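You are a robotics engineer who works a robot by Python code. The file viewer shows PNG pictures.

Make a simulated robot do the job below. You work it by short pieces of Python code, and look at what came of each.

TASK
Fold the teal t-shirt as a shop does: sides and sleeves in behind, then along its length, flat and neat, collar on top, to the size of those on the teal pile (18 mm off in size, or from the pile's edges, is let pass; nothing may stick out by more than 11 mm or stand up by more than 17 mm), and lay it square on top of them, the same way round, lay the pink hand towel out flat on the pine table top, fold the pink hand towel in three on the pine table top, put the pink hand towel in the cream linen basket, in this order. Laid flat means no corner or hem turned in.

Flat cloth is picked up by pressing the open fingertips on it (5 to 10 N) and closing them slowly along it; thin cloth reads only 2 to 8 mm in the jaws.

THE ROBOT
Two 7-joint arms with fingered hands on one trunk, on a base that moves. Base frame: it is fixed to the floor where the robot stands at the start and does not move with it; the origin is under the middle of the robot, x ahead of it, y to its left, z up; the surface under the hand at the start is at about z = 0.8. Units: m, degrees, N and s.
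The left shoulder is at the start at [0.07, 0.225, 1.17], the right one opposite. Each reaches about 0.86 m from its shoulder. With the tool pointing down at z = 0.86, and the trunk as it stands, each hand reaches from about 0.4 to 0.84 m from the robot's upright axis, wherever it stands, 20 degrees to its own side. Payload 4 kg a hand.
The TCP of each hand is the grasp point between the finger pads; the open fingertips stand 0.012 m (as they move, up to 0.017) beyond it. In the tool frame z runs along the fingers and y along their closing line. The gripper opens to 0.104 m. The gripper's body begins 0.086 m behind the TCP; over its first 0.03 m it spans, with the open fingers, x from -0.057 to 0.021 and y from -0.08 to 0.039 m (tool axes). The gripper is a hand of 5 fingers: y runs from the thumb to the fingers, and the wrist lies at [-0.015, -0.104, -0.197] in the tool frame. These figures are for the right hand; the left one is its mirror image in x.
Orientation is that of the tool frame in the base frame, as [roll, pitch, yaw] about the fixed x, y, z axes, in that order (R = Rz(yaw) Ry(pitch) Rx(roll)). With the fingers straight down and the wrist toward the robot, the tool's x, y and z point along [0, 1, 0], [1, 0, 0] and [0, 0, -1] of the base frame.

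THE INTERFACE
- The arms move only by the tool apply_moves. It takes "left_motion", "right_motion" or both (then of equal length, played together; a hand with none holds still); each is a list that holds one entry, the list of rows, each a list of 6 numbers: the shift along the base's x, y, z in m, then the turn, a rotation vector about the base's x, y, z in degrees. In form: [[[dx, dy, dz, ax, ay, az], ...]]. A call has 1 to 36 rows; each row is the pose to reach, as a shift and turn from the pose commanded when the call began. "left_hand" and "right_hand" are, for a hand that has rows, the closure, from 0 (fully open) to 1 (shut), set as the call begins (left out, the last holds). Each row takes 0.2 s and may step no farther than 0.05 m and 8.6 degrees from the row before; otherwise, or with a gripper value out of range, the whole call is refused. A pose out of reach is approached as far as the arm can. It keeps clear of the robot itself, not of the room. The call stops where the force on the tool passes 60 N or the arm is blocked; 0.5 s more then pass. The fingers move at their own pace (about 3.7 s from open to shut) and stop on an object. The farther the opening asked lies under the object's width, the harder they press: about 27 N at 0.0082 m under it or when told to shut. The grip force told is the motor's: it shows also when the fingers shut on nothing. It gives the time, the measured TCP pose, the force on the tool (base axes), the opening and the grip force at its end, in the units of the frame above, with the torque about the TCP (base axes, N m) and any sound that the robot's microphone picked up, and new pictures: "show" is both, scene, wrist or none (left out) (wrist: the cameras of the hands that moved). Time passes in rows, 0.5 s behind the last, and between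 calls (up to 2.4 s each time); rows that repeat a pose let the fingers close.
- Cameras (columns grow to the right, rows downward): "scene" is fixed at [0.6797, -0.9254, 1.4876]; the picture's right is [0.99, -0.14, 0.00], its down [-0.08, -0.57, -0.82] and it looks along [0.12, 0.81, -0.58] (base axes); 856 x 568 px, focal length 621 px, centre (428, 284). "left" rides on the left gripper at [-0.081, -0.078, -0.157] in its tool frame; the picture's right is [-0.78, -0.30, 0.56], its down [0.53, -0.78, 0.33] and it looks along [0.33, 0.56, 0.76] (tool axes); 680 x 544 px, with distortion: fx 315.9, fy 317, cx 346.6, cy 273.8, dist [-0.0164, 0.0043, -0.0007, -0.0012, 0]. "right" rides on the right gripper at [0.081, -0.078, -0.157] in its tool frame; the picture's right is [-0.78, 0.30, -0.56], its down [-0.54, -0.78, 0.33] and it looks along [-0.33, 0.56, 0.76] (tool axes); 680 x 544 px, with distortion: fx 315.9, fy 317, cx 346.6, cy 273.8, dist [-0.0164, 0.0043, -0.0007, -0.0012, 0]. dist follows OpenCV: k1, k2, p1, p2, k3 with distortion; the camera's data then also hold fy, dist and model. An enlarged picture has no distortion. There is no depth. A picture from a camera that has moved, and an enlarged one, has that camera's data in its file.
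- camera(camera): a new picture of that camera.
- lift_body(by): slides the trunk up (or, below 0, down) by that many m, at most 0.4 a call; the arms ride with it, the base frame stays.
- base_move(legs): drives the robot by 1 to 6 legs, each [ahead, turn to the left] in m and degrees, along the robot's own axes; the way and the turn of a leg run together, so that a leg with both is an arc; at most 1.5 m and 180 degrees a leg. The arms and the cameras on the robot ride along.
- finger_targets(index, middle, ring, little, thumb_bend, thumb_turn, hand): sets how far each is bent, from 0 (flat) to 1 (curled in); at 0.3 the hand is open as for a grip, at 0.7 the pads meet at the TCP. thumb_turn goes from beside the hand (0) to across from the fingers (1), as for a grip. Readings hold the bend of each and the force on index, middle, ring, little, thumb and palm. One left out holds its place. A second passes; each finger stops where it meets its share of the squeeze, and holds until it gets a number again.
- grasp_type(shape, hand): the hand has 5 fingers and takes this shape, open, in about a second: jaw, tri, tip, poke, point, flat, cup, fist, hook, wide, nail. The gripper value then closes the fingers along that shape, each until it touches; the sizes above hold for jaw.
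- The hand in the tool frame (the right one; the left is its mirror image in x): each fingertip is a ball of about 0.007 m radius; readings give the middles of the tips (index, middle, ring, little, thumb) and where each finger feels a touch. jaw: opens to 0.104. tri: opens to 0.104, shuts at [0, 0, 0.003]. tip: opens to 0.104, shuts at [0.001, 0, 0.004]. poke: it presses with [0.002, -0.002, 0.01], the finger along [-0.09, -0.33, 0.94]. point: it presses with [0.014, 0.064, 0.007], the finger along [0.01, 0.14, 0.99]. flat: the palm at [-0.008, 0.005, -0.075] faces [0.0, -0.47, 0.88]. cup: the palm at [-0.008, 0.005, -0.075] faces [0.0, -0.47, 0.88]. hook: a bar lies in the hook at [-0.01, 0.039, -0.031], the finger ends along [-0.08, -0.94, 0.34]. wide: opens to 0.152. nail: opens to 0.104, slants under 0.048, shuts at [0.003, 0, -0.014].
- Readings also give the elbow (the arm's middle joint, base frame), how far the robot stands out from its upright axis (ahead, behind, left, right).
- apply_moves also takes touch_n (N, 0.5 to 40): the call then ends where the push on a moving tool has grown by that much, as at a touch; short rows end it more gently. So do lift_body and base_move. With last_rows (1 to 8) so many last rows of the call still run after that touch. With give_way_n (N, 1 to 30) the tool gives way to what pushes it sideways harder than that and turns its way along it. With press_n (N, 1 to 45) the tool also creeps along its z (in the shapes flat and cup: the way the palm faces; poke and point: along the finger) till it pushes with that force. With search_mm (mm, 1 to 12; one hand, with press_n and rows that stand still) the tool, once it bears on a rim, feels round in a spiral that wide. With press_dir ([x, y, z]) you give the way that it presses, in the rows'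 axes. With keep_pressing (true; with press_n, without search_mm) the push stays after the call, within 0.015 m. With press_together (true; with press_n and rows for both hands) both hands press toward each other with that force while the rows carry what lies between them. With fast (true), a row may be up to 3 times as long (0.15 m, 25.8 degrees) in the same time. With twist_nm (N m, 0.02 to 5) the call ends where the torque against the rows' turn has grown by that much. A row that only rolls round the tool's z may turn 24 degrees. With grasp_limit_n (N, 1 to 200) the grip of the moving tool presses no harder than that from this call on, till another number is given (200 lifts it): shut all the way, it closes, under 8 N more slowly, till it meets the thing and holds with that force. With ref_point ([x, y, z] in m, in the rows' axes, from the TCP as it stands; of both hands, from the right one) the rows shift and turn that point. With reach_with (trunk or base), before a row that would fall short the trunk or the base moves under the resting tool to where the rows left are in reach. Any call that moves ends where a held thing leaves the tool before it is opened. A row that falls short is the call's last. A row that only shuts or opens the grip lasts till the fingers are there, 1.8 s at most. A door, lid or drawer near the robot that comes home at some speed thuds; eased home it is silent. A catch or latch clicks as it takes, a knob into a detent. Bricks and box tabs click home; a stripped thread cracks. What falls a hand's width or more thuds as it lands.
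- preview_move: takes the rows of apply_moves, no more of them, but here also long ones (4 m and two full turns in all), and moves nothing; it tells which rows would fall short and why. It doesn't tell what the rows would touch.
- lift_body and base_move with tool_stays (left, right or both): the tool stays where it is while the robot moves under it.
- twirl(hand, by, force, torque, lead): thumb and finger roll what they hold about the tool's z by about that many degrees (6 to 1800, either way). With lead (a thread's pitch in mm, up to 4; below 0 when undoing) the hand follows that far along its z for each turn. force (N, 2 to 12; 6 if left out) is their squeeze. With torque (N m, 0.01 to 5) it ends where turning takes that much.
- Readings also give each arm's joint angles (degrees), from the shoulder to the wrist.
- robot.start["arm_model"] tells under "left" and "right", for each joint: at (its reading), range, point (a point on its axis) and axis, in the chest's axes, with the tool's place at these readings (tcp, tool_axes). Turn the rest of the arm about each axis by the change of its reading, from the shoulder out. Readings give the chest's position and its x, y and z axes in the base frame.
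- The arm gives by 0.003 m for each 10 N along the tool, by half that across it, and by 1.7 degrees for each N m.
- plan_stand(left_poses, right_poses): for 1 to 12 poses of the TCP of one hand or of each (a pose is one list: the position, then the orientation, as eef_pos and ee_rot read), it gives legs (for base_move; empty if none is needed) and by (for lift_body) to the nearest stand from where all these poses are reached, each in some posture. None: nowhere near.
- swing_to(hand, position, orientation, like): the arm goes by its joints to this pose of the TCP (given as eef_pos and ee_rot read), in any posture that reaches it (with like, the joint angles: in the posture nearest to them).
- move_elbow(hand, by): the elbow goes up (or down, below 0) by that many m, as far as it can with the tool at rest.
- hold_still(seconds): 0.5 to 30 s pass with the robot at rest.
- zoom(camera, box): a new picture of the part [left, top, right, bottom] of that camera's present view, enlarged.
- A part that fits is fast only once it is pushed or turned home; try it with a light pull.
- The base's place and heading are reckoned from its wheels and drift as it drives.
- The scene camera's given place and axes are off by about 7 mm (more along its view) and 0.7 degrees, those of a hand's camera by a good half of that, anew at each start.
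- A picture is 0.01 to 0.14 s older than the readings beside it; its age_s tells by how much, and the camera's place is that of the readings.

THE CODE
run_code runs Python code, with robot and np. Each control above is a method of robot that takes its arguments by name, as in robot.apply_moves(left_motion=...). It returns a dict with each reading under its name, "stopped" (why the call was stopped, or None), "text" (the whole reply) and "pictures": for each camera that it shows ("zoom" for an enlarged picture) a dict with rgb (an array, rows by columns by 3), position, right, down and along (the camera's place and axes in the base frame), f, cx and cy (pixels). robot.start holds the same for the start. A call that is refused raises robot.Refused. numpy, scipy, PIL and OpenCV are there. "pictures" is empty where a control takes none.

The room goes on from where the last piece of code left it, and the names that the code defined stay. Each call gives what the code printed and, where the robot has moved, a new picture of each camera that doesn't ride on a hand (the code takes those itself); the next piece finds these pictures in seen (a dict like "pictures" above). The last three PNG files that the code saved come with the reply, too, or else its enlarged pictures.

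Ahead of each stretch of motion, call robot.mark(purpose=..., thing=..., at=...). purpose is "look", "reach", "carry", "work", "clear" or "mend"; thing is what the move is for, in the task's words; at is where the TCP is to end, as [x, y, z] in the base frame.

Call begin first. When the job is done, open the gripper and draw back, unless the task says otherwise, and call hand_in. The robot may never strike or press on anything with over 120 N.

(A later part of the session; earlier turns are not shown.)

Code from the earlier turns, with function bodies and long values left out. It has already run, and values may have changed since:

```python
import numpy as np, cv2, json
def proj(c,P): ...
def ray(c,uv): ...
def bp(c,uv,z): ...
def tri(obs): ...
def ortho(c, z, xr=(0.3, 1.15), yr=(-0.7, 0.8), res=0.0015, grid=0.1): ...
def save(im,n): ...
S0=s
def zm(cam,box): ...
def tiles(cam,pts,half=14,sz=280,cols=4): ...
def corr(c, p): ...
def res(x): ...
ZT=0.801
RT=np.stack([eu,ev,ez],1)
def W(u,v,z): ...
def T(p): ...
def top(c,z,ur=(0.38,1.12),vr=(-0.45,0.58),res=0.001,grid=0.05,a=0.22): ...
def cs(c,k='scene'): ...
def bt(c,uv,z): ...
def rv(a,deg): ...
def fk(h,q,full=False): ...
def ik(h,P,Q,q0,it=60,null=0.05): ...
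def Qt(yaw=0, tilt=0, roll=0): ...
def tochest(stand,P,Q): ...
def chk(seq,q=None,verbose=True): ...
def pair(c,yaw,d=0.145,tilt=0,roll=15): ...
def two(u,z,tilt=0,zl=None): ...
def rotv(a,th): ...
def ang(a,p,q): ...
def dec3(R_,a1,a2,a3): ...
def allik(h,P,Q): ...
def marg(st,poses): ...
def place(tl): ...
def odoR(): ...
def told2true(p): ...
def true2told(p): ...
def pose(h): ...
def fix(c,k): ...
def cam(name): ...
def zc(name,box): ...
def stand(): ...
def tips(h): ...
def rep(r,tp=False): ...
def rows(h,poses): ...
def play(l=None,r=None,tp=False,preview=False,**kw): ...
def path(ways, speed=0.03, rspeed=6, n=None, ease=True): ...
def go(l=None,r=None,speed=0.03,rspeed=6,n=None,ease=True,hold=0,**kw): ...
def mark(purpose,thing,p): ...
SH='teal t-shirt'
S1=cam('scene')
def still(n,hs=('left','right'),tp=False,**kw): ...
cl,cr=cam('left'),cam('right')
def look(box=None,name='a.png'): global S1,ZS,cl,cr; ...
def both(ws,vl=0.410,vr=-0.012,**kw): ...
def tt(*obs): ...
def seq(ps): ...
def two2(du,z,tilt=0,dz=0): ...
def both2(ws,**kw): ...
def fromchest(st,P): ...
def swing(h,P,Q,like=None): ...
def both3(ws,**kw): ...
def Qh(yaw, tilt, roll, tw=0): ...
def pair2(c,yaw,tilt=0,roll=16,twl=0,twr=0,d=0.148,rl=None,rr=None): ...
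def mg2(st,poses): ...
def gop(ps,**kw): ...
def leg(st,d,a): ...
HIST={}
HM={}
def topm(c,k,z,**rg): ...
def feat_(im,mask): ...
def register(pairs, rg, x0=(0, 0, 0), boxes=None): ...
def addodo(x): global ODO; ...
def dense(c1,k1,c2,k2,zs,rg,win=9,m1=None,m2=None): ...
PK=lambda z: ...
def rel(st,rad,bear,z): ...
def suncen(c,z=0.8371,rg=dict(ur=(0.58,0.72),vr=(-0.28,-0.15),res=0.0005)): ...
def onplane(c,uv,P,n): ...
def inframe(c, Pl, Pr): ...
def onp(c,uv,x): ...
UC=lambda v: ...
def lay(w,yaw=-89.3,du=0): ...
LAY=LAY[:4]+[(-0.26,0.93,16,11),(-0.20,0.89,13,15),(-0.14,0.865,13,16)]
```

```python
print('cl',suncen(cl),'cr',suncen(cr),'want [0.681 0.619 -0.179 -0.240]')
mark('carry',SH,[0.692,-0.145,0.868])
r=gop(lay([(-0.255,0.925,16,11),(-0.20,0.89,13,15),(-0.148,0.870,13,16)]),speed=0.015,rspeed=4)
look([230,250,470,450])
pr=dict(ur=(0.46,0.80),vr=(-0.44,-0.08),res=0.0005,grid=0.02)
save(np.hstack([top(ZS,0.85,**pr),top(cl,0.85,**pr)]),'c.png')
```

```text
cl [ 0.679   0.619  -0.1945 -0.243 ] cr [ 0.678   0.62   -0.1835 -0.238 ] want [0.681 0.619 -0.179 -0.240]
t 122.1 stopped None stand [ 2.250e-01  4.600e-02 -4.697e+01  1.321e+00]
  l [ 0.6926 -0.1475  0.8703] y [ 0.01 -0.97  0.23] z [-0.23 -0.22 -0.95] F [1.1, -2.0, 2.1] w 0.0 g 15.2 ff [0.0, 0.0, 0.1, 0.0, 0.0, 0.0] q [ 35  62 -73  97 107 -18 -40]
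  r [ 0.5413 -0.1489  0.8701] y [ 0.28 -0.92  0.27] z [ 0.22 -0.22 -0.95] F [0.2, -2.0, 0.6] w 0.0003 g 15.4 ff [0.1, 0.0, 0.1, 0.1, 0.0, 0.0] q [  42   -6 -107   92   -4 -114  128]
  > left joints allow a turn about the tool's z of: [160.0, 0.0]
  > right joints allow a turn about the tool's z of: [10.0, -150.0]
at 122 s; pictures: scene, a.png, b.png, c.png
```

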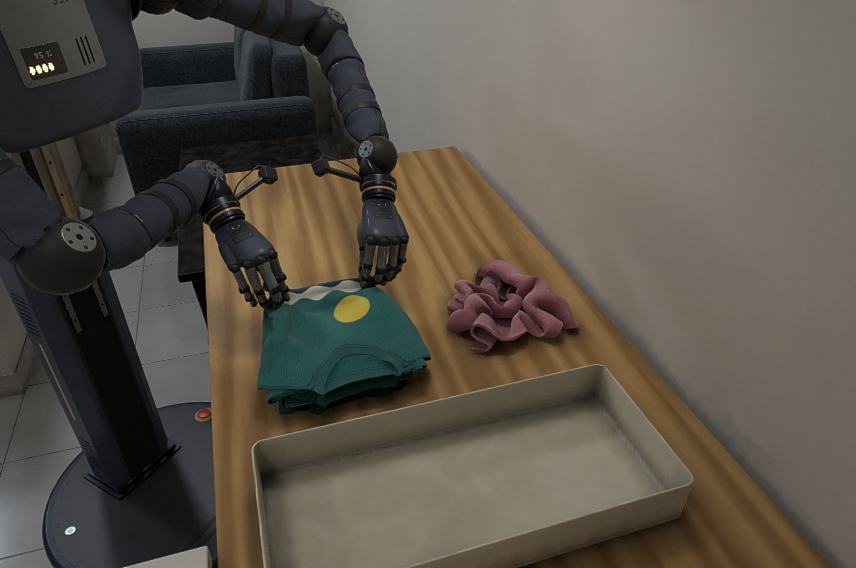

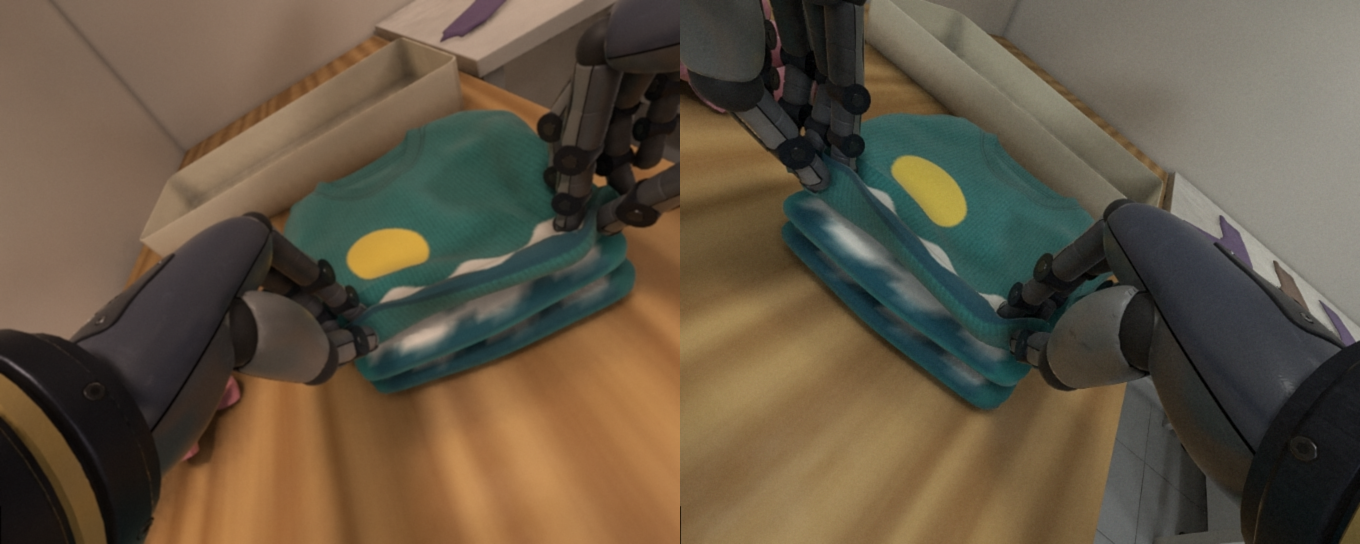

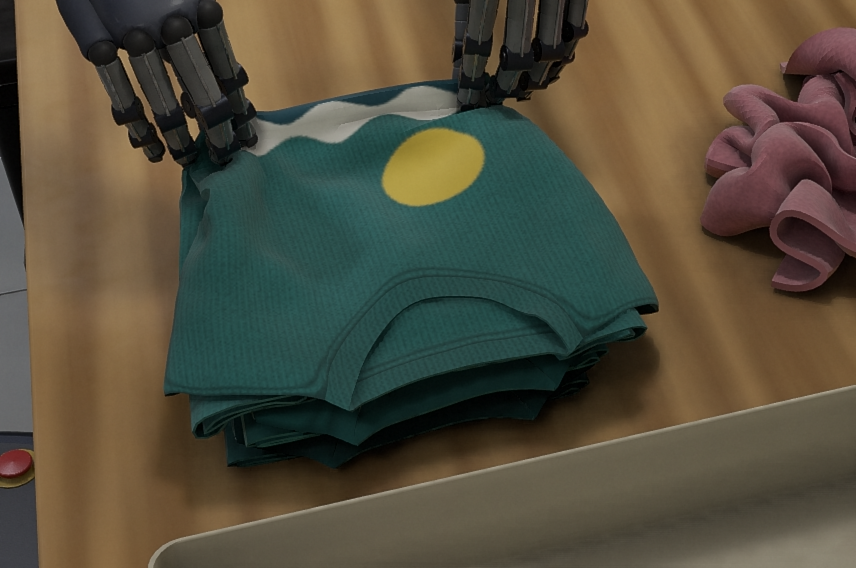

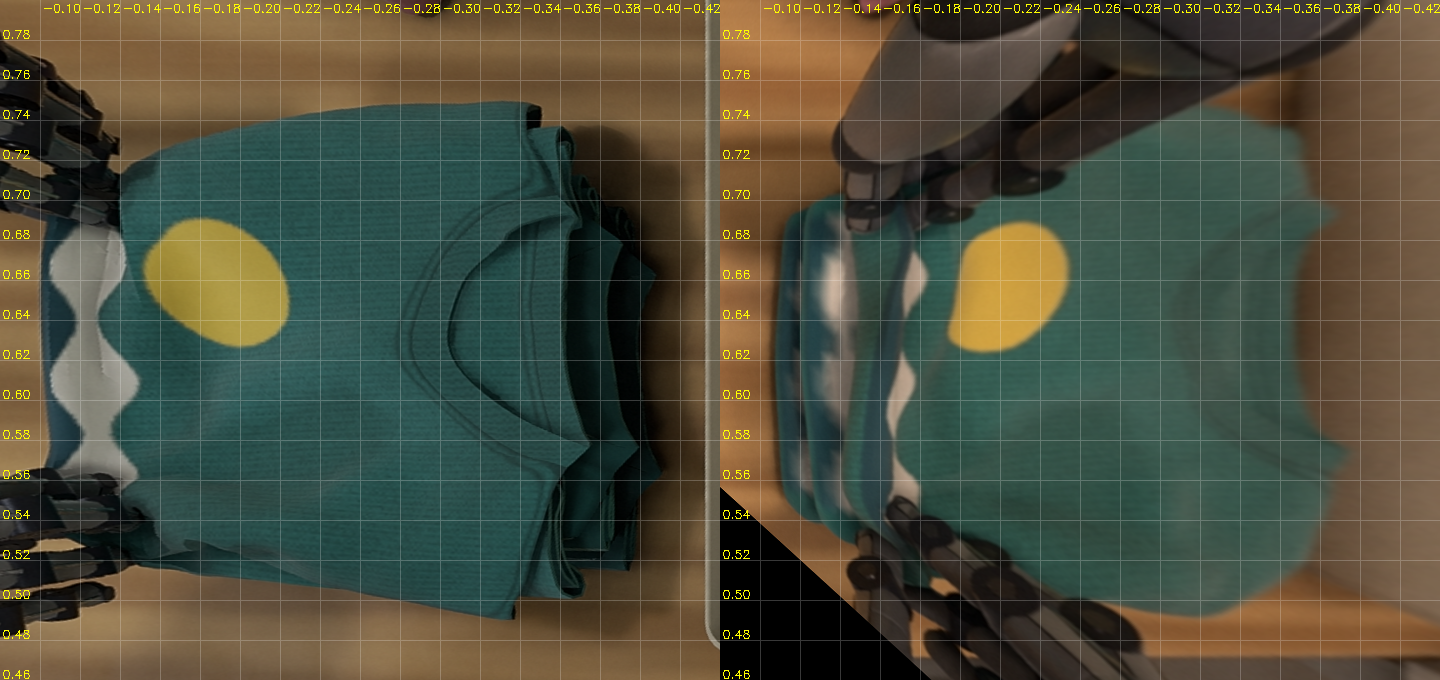

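```python
HIST['g']=(cl,cr,ZS)
ps=[pair2([0.62,-0.175,0.93],-87,10,roll=13,d=0.151,twr=14),pair2([0.625,-0.21,1.03],-75,4,roll=13,d=0.151,twr=6),pair2([0.63,-0.23,1.13],-55,0,roll=13,d=0.151)]
o=gop(ps,speed=0.025,rspeed=5,preview=True)
if 'every row' in o['text']:
    mark('mend',SH,ps[-1]['left'][0])
    r=gop(ps,speed=0.025,rspeed=5)
    print(leg(leg(stand(),-0.21,0),0,47))
```

```text
every row is in reach
left fingertips at the last pose, as now bent (base frame): [[0.716, -0.085, 1.127], [0.725, -0.066, 1.124], [0.737, -0.054, 1.124], [0.75, -0.044, 1.132], [0.706, -0.072, 1.128]]
right fingertips at the last pose, as now bent (base frame): [[0.62, -0.177, 1.127], [0.614, -0.196, 1.123], [0.592, -0.2, 1.124], [0.582, -0.213, 1.133], [0.601, -0.179, 1.127]]
t 125.8 stopped None stand [ 2.250e-01  4.600e-02 -4.697e+01  1.320e+00]
  l [ 0.6922 -0.1867  1.1293] y [ 0.58 -0.82 -0.  ] z [-0.18 -0.13 -0.98] F [1.2, -1.5, 0.5] w 0.0 g 15.1 ff [0.1, 0.1, 0.0, 0.0, 0.1, 0.0] q [ 70  63 -67 126  62 -68  60]
  r [ 0.568  -0.2738  1.1299] y [ 0.57 -0.82 -0.  ] z [ 0.18  0.13 -0.97] F [-0.5, -0.1, -1.6] w 0.0006 g 15.2 ff [0.0, 0.1, 0.0, 0.0, 0.0, 0.0] q [ 80  20 -81 120  46 -98 105]
  > left joints allow a turn about the tool's z of: [210.0, -120.0]
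  > right joints allow a turn about the tool's z of: [70.0, -260.0]
(np.float64(0.08166570819818333), np.float64(0.19971783481703503), np.float64(0.030473456138416566), 1.3205)
at 126 s; pictures: scene
```

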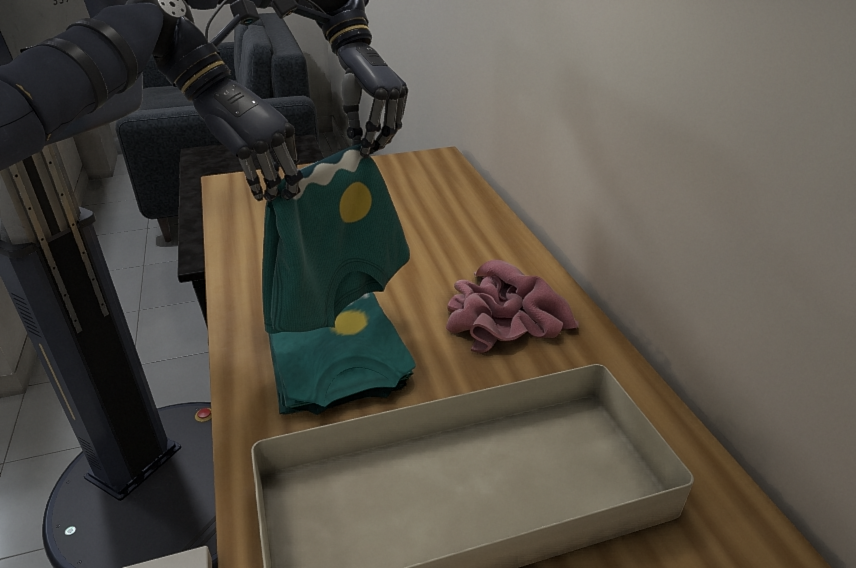

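```python
mark('mend',SH,[0.57,0.385,1.13])
r=rep(robot.base_move(legs=[[-0.215,0],[0,47]]))
look([170,20,420,260])
rgT=dict(ur=(0.40,1.11),vr=(-0.45,0.56),res=0.0012)
ref=top(cs(S0),ZT,**rgT)
save(np.vstack([cv2.addWeighted(ref,0.5,top(c,ZT,**rgT),0.5,0) for c in (cl,cr)]),'c.png')
```

```text
t 129.8 stopped None stand [0.081 0.202 0.23  1.321]
  l [0.5682 0.3845 1.1297] y [ 0.99 -0.14 -0.  ] z [-0.03 -0.22 -0.98] F [-0.2, -0.1, 2.0] w 0.0 g 15.0 ff [0.0, 0.1, 0.1, 0.0, 0.1, 0.0] q [ 70  63 -67 126  62 -68  60]
  r [0.5478 0.2344 1.1307] y [ 0.99 -0.13 -0.  ] z [ 0.03  0.23 -0.97] F [-0.5, -0.1, -0.6] w 0.0006 g 15.1 ff [0.0, 0.0, 0.1, 0.2, 0.0, 0.0] q [ 80  20 -81 120  46 -97 105]
at 130 s; pictures: scene, a.png, b.png, c.png
```

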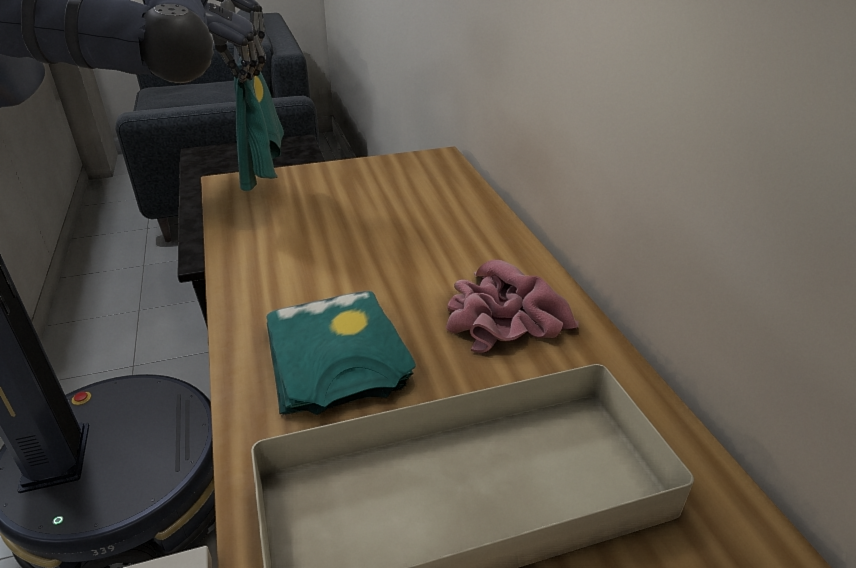

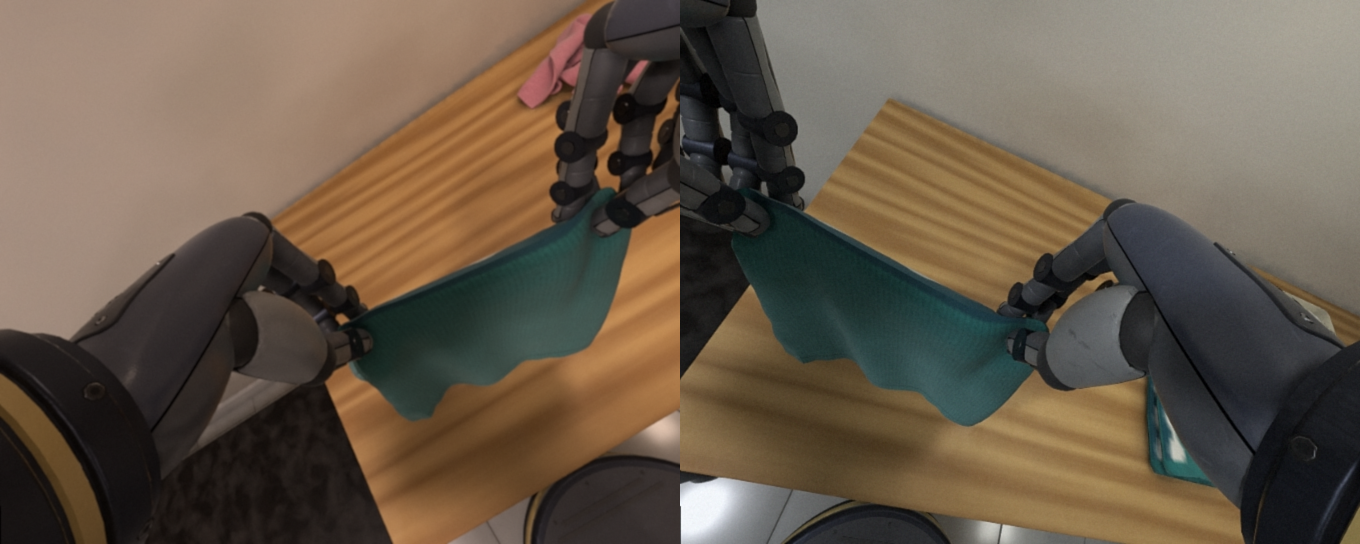

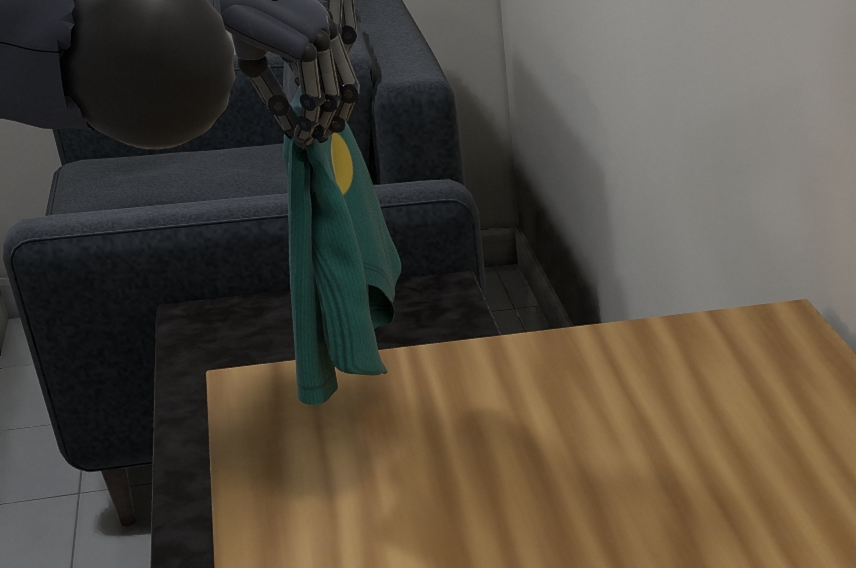

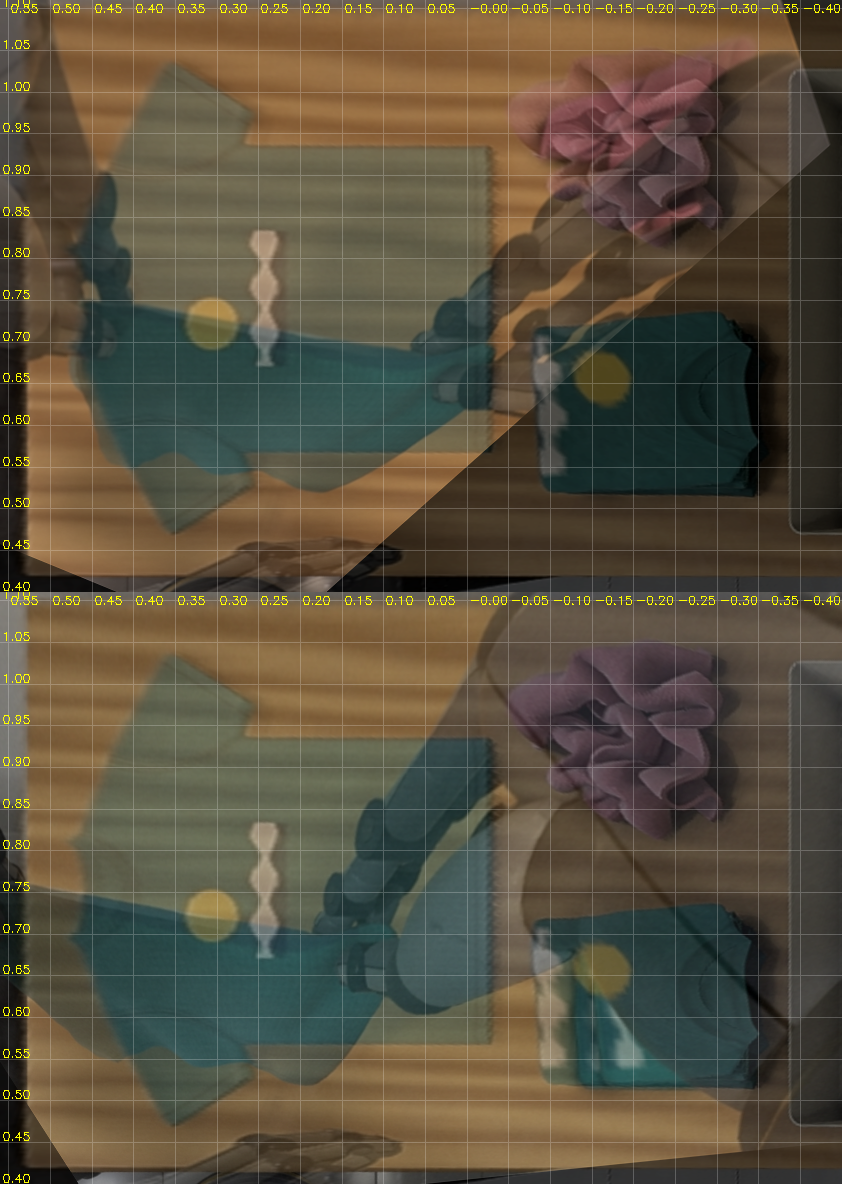

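```python
def edges(cams):
    # offsets of the near edge (u=0.421) and left end (v=0.523) of the table as seen from the hand cameras
    A=[];b=[]
    for c,k in cams:
        def samp(P):
            uv=proj(c,P@RT.T); H,W_=c['rgb'].shape[:2]
            if uv.min()<2 or uv[:,0].max()>W_-3 or uv[:,1].max()>H-3: return None
            if k in HM and HM[k][uv[:,1].astype(int),uv[:,0].astype(int)].min()==0: return None
            p=cv2.remap(c['rgb'],uv[None,:,0].astype(np.float32),uv[None,:,1].astype(np.float32),cv2.INTER_LINEAR)[0].astype(float)+3
            w=np.log(p[:,0]/p[:,2])
            if w[:8].min()<0.55 or w[-8:].max()>0.45 or np.log(p[-8:,1]/p[-8:,0]).max()>0.15: return None
            return np.argmax(w<(w[:8].mean()+w[-8:].mean())/2)
        t=np.arange(-0.02,0.02,0.0005)
        for v in np.arange(-0.8,0.5,0.02):
            i=samp(np.c_[0.421-t,np.full(len(t),v),np.full(len(t),ZT)])
            if i is not None: A.append([1,0,-v]); b.append(t[i])
        for u in np.arange(0.45,1.08,0.02):
            i=samp(np.c_[np.full(len(t),u),0.523+t,np.full(len(t),ZT)])
            if i is not None: A.append([0,1,u]); b.append(-t[i])
    return np.array(A),np.array(b)
def showedges(cams):
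    for c,k in cams:
        A,b=edges([(c,k)])
        if len(A)==0: continue
        print(k,'near',[(round(-a[2],2),round(x*1000,1)) for a,x in zip(A,b) if a[0]==1][::4],'left',[(round(a[2],2),round(x*1000,1)) for a,x in zip(A,b) if a[1]==1][::3])
np.set_printoptions(suppress=True,legacy='1.25')
showedges([(cl,'left'),(cr,'right'),(S1,'scene')])
def pp(u,z,tilt=0,d=0.151,v=0.21,roll=13): return pair2([u,v,z],0,tilt,roll=roll,d=d)
ps=[pp(0.565,1.07),pp(0.565,1.018),pp(0.605,0.975),pp(0.665,0.915,-5),pp(0.735,0.86,-10)]
o=gop(ps,speed=0.022,preview=True)
if 'every row' in o['text']:
    mark('mend',SH,ps[-1]['left'][0])
    r=gop(ps,speed=0.022)
    look([200,130,420,280])
```

```text
left near [(0.18, 2.0), (0.26, 5.0), (0.34, 11.0)] left [(0.47, -7.0), (0.53, -8.0)]
right near [(0.08, 6.5), (0.16, 7.0), (0.24, 8.5), (0.32, 6.0), (0.4, 6.5)] left [(0.53, -7.0), (0.59, -7.5), (0.81, -5.0), (0.87, -4.5), (0.93, -4.5), (0.99, -4.5), (1.05, -4.5)]
scene near [(-0.54, 4.5), (-0.42, 5.0), (-0.34, 3.5), (-0.18, 2.5), (-0.1, 3.5), (0.0, 8.0), (0.1, 4.5), (0.18, 5.0), (0.26, 4.5), (0.34, 3.5), (0.42, 5.0)] left [(0.49, -4.0), (0.91, -7.0), (0.97, -6.0), (1.03, -6.5)]
every row is in reach
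left fingertips at the last pose, as now bent (base frame): [[0.692, 0.392, 0.856], [0.684, 0.409, 0.853], [0.679, 0.426, 0.854], [0.679, 0.443, 0.862], [0.676, 0.394, 0.859]]
right fingertips at the last pose, as now bent (base frame): [[0.712, 0.26, 0.856], [0.723, 0.243, 0.851], [0.714, 0.223, 0.854], [0.72, 0.208, 0.862], [0.702, 0.246, 0.858]]
t 135.0 stopped None stand [0.081 0.202 0.13  1.321]
  l [0.7347 0.2854 0.86  ] y [ 0.98 -0.   -0.17] z [-0.17 -0.22 -0.96] F [-0.1, -0.6, 2.9] w 0.0 g 14.9 ff [0.0, 0.1, 0.0, 0.0, 0.0, 0.0] q [ 59  19 -80  57  53 -46  51]
  r [0.7351 0.1343 0.8603] y [ 0.98  0.   -0.18] z [-0.17  0.23 -0.96] F [-0.9, -1.0, -1.1] w 0.0006 g 15.2 ff [0.0, 0.1, 0.0, 0.0, 0.0, 0.1] q [ 63  18 -88  56  57 -43  55]
  > left joints allow a turn about the tool's z of: [50.0, -60.0]
  > right joints allow a turn about the tool's z of: [60.0, -20.0]
at 135 s; pictures: scene, a.png, b.png
```

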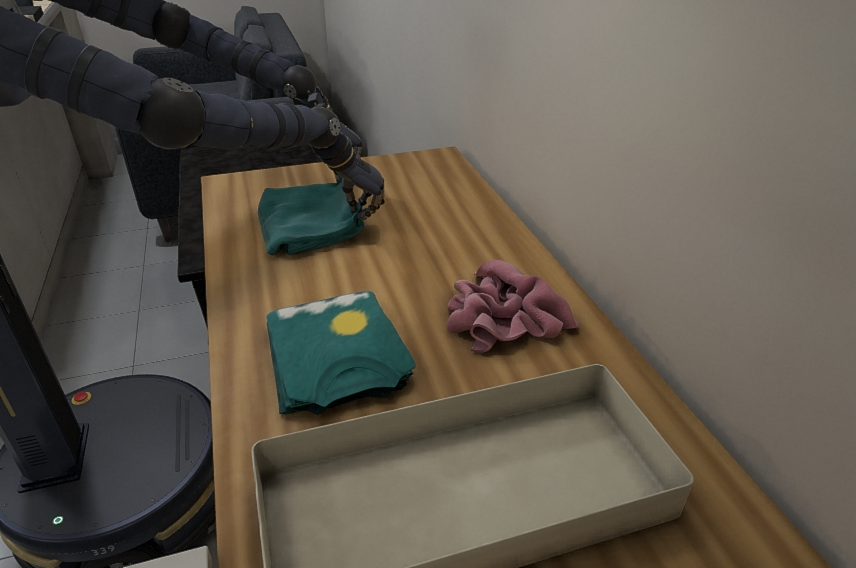

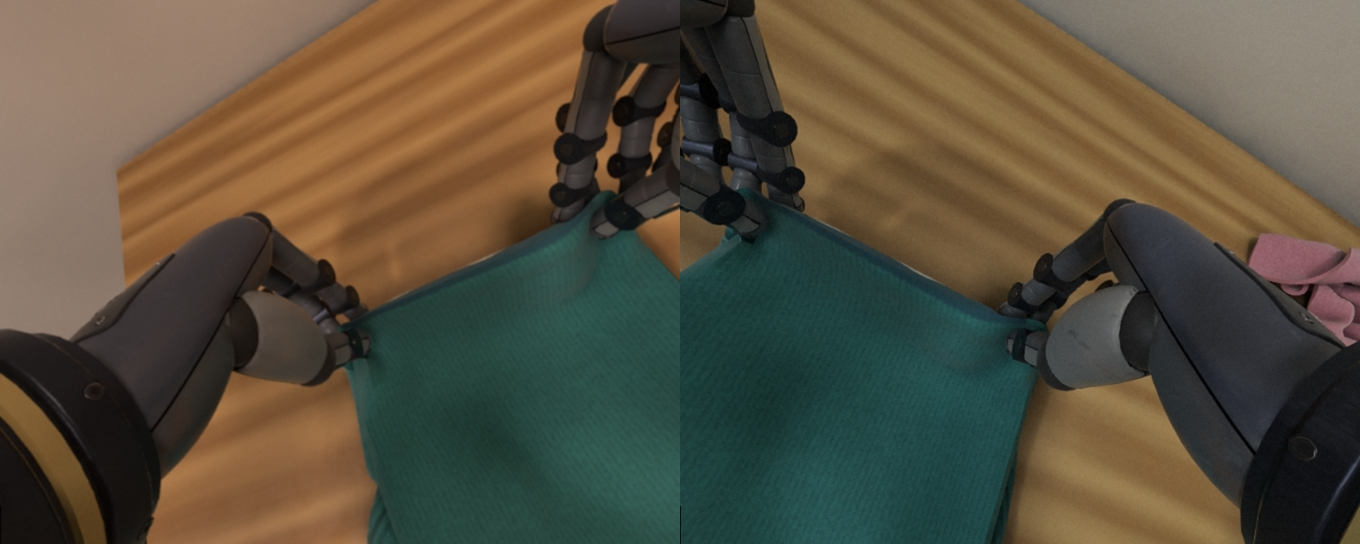

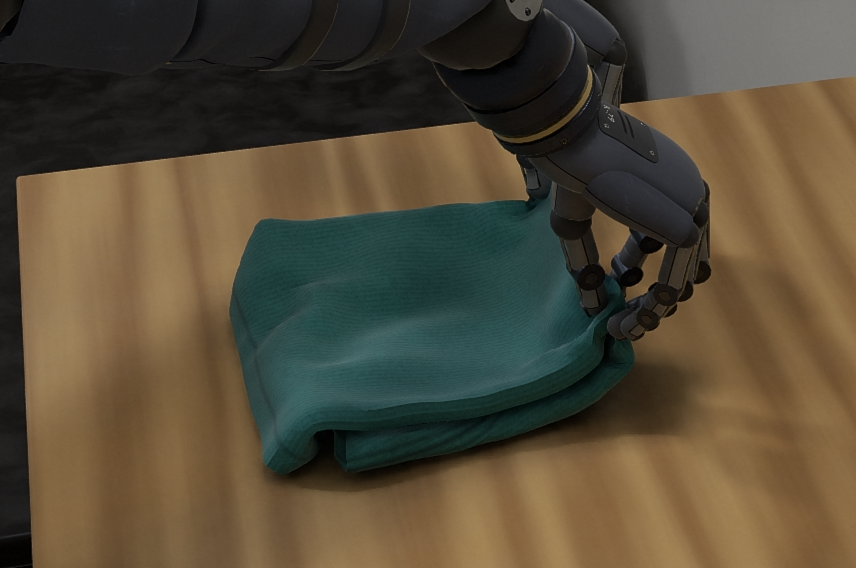

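```python
addodo(np.array([0.002,0,0]))
mark('clear',SH,[0.75,0.285,0.89])
w=[(0.742,0.848,-12),(0.746,0.842,-13),(0.747,0.842,-13),(0.749,0.843,-13),(0.753,0.847,-12),(0.757,0.856,-10),(0.758,0.870,-8),(0.752,0.888,-5),(0.735,0.905,-2),(0.705,0.917,0),(0.67,0.922,2),(0.635,0.922,3),(0.605,0.918,4),(0.585,0.912,4),(0.575,0.908,4)]
ps=[pp(u,z,t,d=0.151+max(0,i-7)*0.006) for i,(u,z,t) in enumerate(w)]
r=play([p['left'] for p in ps[:2]],[p['right'] for p in ps[:2]])
r=play([p['left'] for p in ps[2:]],[p['right'] for p in ps[2:]],left_hand=0.58,right_hand=0.58)
look([220,160,400,280])
rg=dict(ur=(0.47,0.80),vr=(0.03,0.40),res=0.0008,grid=0.02)
save(np.hstack([top(c,0.81,**rg) for c in (cl,cr,ZS)]),'c.png')
```

```text
ODO [-0.00286309  0.00195261  0.21047346]
t 136.0 stopped None stand [0.083 0.202 0.13  1.321]
  l [0.7464 0.2856 0.8416] y [ 0.97  0.   -0.22] z [-0.22 -0.23 -0.95] F [1.4, -0.9, 3.7] w 0.0 g 15.3 ff [0.1, 0.1, 0.1, 0.0, 0.0, 0.0] q [ 59  14 -79  45  59 -45  42]
  r [0.7456 0.1353 0.8419] y [ 0.98 -0.   -0.22] z [-0.21  0.22 -0.95] F [-0.5, -0.4, -0.9] w 0.0006 g 14.5 ff [0.0, 0.0, 0.0, 0.0, 0.0, 0.0] q [ 62  13 -87  45  63 -42  46]
  > left joints allow a turn about the tool's z of: [30.0, -40.0]
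  > right joints allow a turn about the tool's z of: [40.0, -20.0]
t 138.9 stopped None stand [0.084 0.202 0.13  1.321]
  l [0.5744 0.307  0.9088] y [1.   0.   0.07] z [ 0.07 -0.23 -0.97] F [1.5, -0.4, 2.5] w 0.0417 g 0.0 ff [0.0, 0.1, 0.1, 0.0, 0.0, 0.1] q [ 46  44 -82 113  13 -59  87]
  r [0.5749 0.1126 0.9079] y [ 1.   -0.    0.06] z [ 0.06  0.22 -0.97] F [0.4, 0.0, -1.1] w 0.0442 g 0.1 ff [0.1, 0.0, 0.0, 0.0, 0.1, 0.1] q [ 55  42 -92 112  14 -60  95]
  > left joints allow a turn about the tool's z of: [350.0, -110.0]
  > right joints allow a turn about the tool's z of: [110.0, -350.0]
at 139 s; pictures: scene, a.png, b.png, c.png
```

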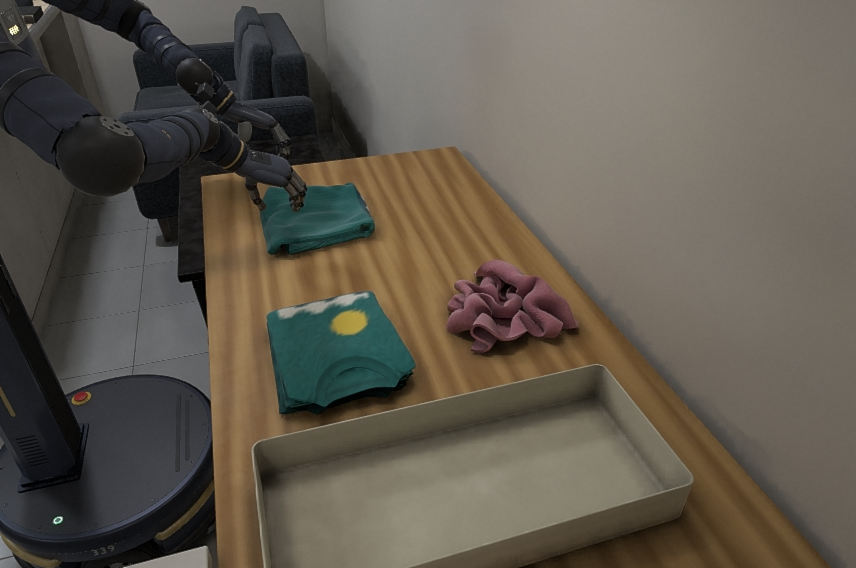

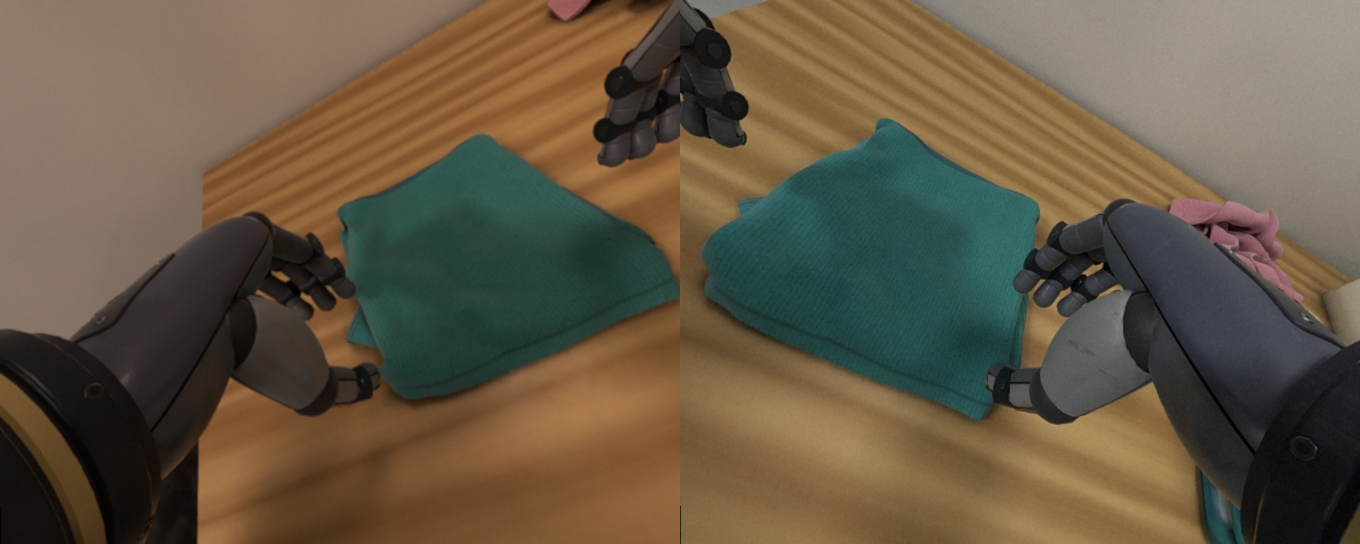

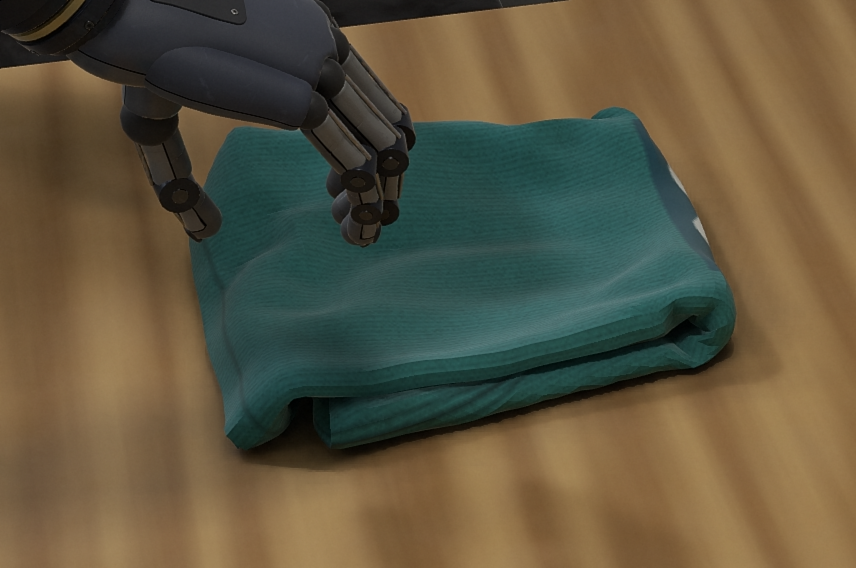

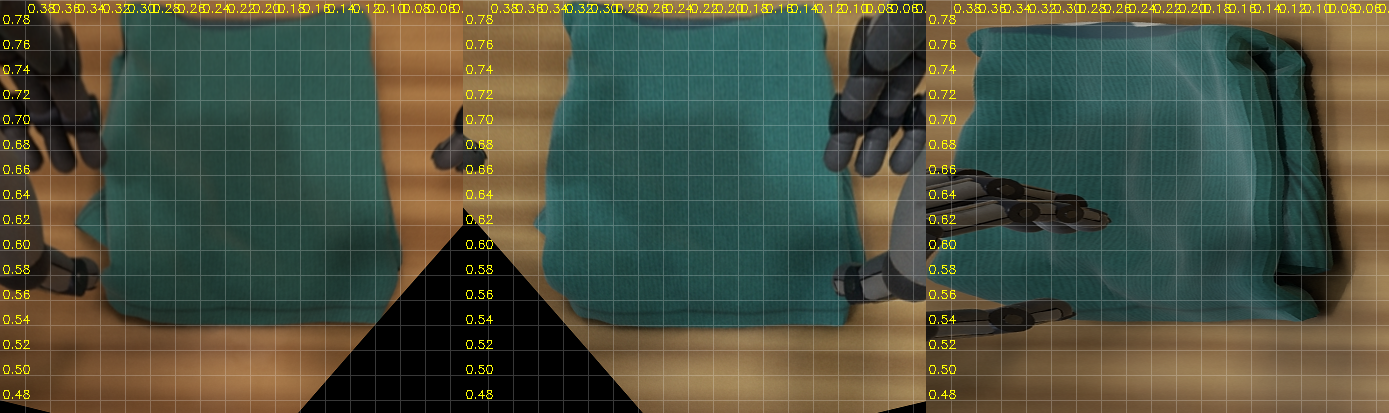

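```python
mark('reach',SH,[0.545,0.288,0.815])
PH=lambda z,u=0.545: pair2([u,0.2015,z],0,3.5,roll=10,d=0.172)
r=gop([PH(0.86,0.548),PH(0.821)],speed=0.018,left_hand=0.62,right_hand=0.62)
r=gop([PH(0.8135)],n=2,hold=3,press_n=7,tp=True)
look([230,180,340,270])
```

```text
t 140.9 stopped None stand [0.084 0.202 0.13  1.321]
  l [0.5456 0.2873 0.8211] y [ 1.   -0.    0.06] z [ 0.06 -0.17 -0.98] F [1.5, -0.1, 3.5] w 0.0392 g 0.1 ff [0.0, 0.0, 0.0, 0.0, 0.0, 0.0] q [ 38  37 -86 103   0 -58  92]
  r [0.5456 0.1158 0.8209] y [1.   0.   0.07] z [ 0.07  0.17 -0.98] F [0.3, -0.3, 0.6] w 0.0392 g 0.2 ff [0.0, 0.1, 0.1, 0.0, 0.0, 0.1] q [ 45  38 -95 103   0 -58 100]
  > left joints allow a turn about the tool's z of: [340.0, -130.0]
  > right joints allow a turn about the tool's z of: [130.0, -340.0]
t 142.4 stopped None stand [0.083 0.202 0.13  1.321]
  l [0.5446 0.2871 0.8167] y [1.   0.   0.07] z [ 0.07 -0.17 -0.98] F [2.2, -0.5, 6.9] w 0.0398 g 0.0 ff [0.0, 0.1, 0.0, 0.0, 0.0, 0.2] q [ 37  36 -85 102  -1 -58  93]
    tips [[0.5725, 0.2808, 0.8158], [0.5715, 0.2969, 0.8126], [0.5717, 0.3143, 0.813], [0.574, 0.3318, 0.8231], [0.5171, 0.2861, 0.8123]]
  r [0.5456 0.117  0.8156] y [1.   0.   0.07] z [ 0.07  0.17 -0.98] F [1.7, -1.4, 8.4] w 0.0389 g 0.1 ff [0.0, 0.0, 0.1, 0.0, 0.1, 0.0] q [ 44  37 -95 102   0 -57 100]
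    tips [[0.573, 0.1234, 0.815], [0.5725, 0.1065, 0.812], [0.5744, 0.0898, 0.8124], [0.5745, 0.0729, 0.8219], [0.5184, 0.117, 0.8108]]
  > left joints allow a turn about the tool's z of: [340.0, -130.0]
  > right joints allow a turn about the tool's z of: [130.0, -340.0]
at 142 s; pictures: scene, a.png, b.png
```

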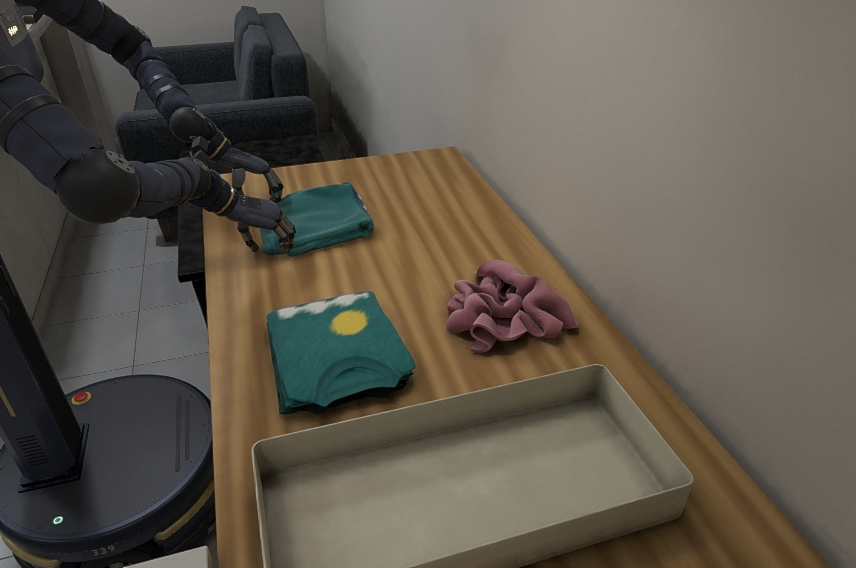

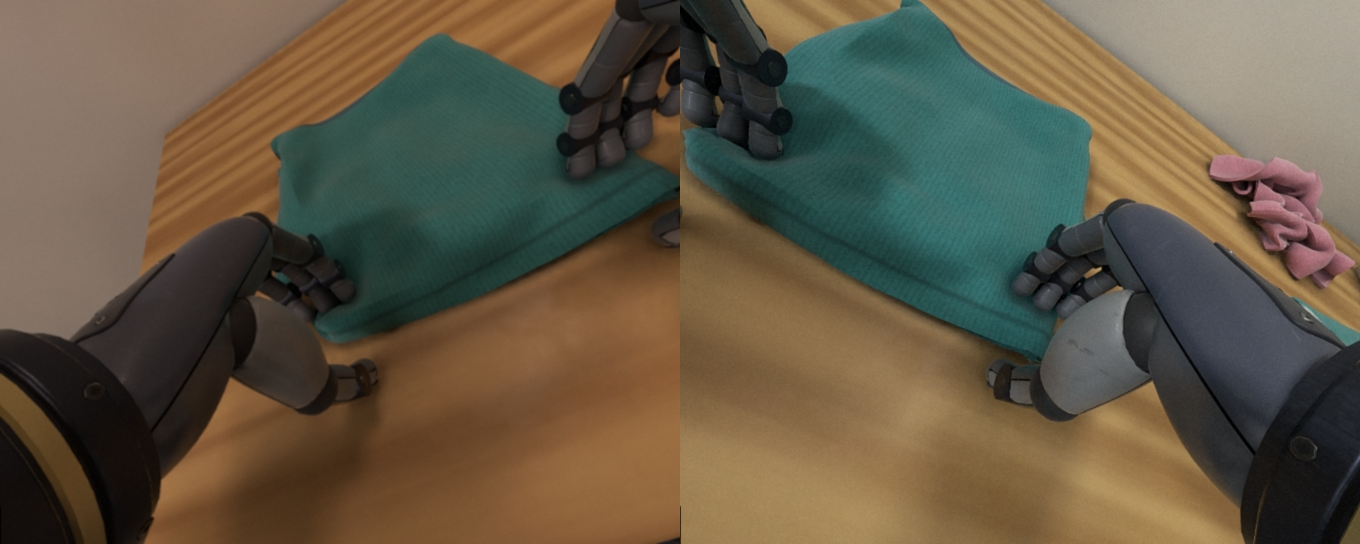

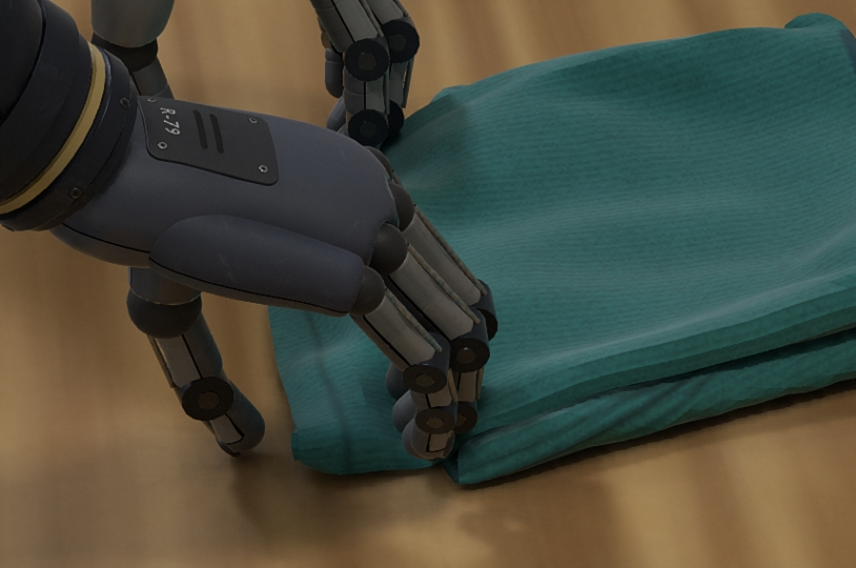

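```python
def pinch(hs=('left','right'),dt=0,dz=0,n=8,press=8,lim=14,tp=True,**kw):
    a={}
    for h in hs:
        P,Q=pose(h); d_=dt[h] if isinstance(dt,dict) else dt
        ax=np.cross(Q[:,1],[0,0,1.]); ax/=np.linalg.norm(ax)
        a[h[0]]=[(P+[0,0,dz],rv(ax,d_)@Q)]*n; kw[h+'_hand']=1
    if press: kw['press_n']=press
    return play(a.get('l'),a.get('r'),grasp_limit_n=lim,tp=tp,**kw)
mark('work',SH,[0.545,0.288,0.815])
r=pinch(dt=2.2,dz=-0.001)
ps=[pp(0.55,0.85,3,d=0.172,v=0.2015,roll=10),pp(0.59,0.93,0,d=0.172,v=0.2015,roll=10)]
r=gop(ps,speed=0.02)
look([220,130,400,270])
```

```text
t 144.6 stopped None stand [0.083 0.202 0.13  1.321]
  l [0.5457 0.2869 0.8162] y [0.99 0.   0.11] z [ 0.11 -0.17 -0.98] F [2.3, -1.1, 7.1] w 0.0017 g 13.8 ff [0.1, 0.0, 0.0, 0.0, 0.0, 0.0] q [ 36  36 -85 102  -5 -58  94]
    tips [[0.5521, 0.2782, 0.813], [0.5583, 0.2975, 0.813], [0.5492, 0.314, 0.812], [0.5489, 0.3312, 0.8208], [0.5371, 0.2865, 0.8123]]
  r [0.5461 0.1175 0.8142] y [0.99 0.   0.1 ] z [ 0.1   0.18 -0.98] F [0.5, -1.5, 9.1] w 0.0042 g 12.2 ff [0.0, 0.0, 0.0, 0.0, 0.1, 0.1] q [ 43  37 -94 102  -4 -57 102]
    tips [[0.5637, 0.1244, 0.8122], [0.5693, 0.107, 0.8123], [0.549, 0.0897, 0.8084], [0.5491, 0.0727, 0.8188], [0.5435, 0.1183, 0.8098]]
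  > left joints allow a turn about the tool's z of: [340.0, -130.0]
  > right joints allow a turn about the tool's z of: [130.0, -340.0]
t 146.9 stopped None stand [0.083 0.202 0.13  1.321]
  l [0.5892 0.2882 0.9266] y [ 1. -0. -0.] z [-0.   -0.18 -0.98] F [1.3, -1.0, 0.9] w 0.0 g 14.2 ff [0.0, 0.0, 0.0, 0.0, 0.1, 0.0] q [ 50  39 -80 110  22 -67  81]
  r [0.5883 0.1146 0.9243] y [ 1.    0.   -0.01] z [-0.01  0.17 -0.99] F [-1.0, 0.2, -1.0] w 0.0053 g 13.8 ff [0.1, 0.1, 0.0, 0.0, 0.0, 0.1] q [ 59  40 -90 110  24 -63  88]
  > left joints allow a turn about the tool's z of: [50.0, -110.0]
  > right joints allow a turn about the tool's z of: [110.0, -50.0]
at 148 s; pictures: scene, a.png, b.png
```

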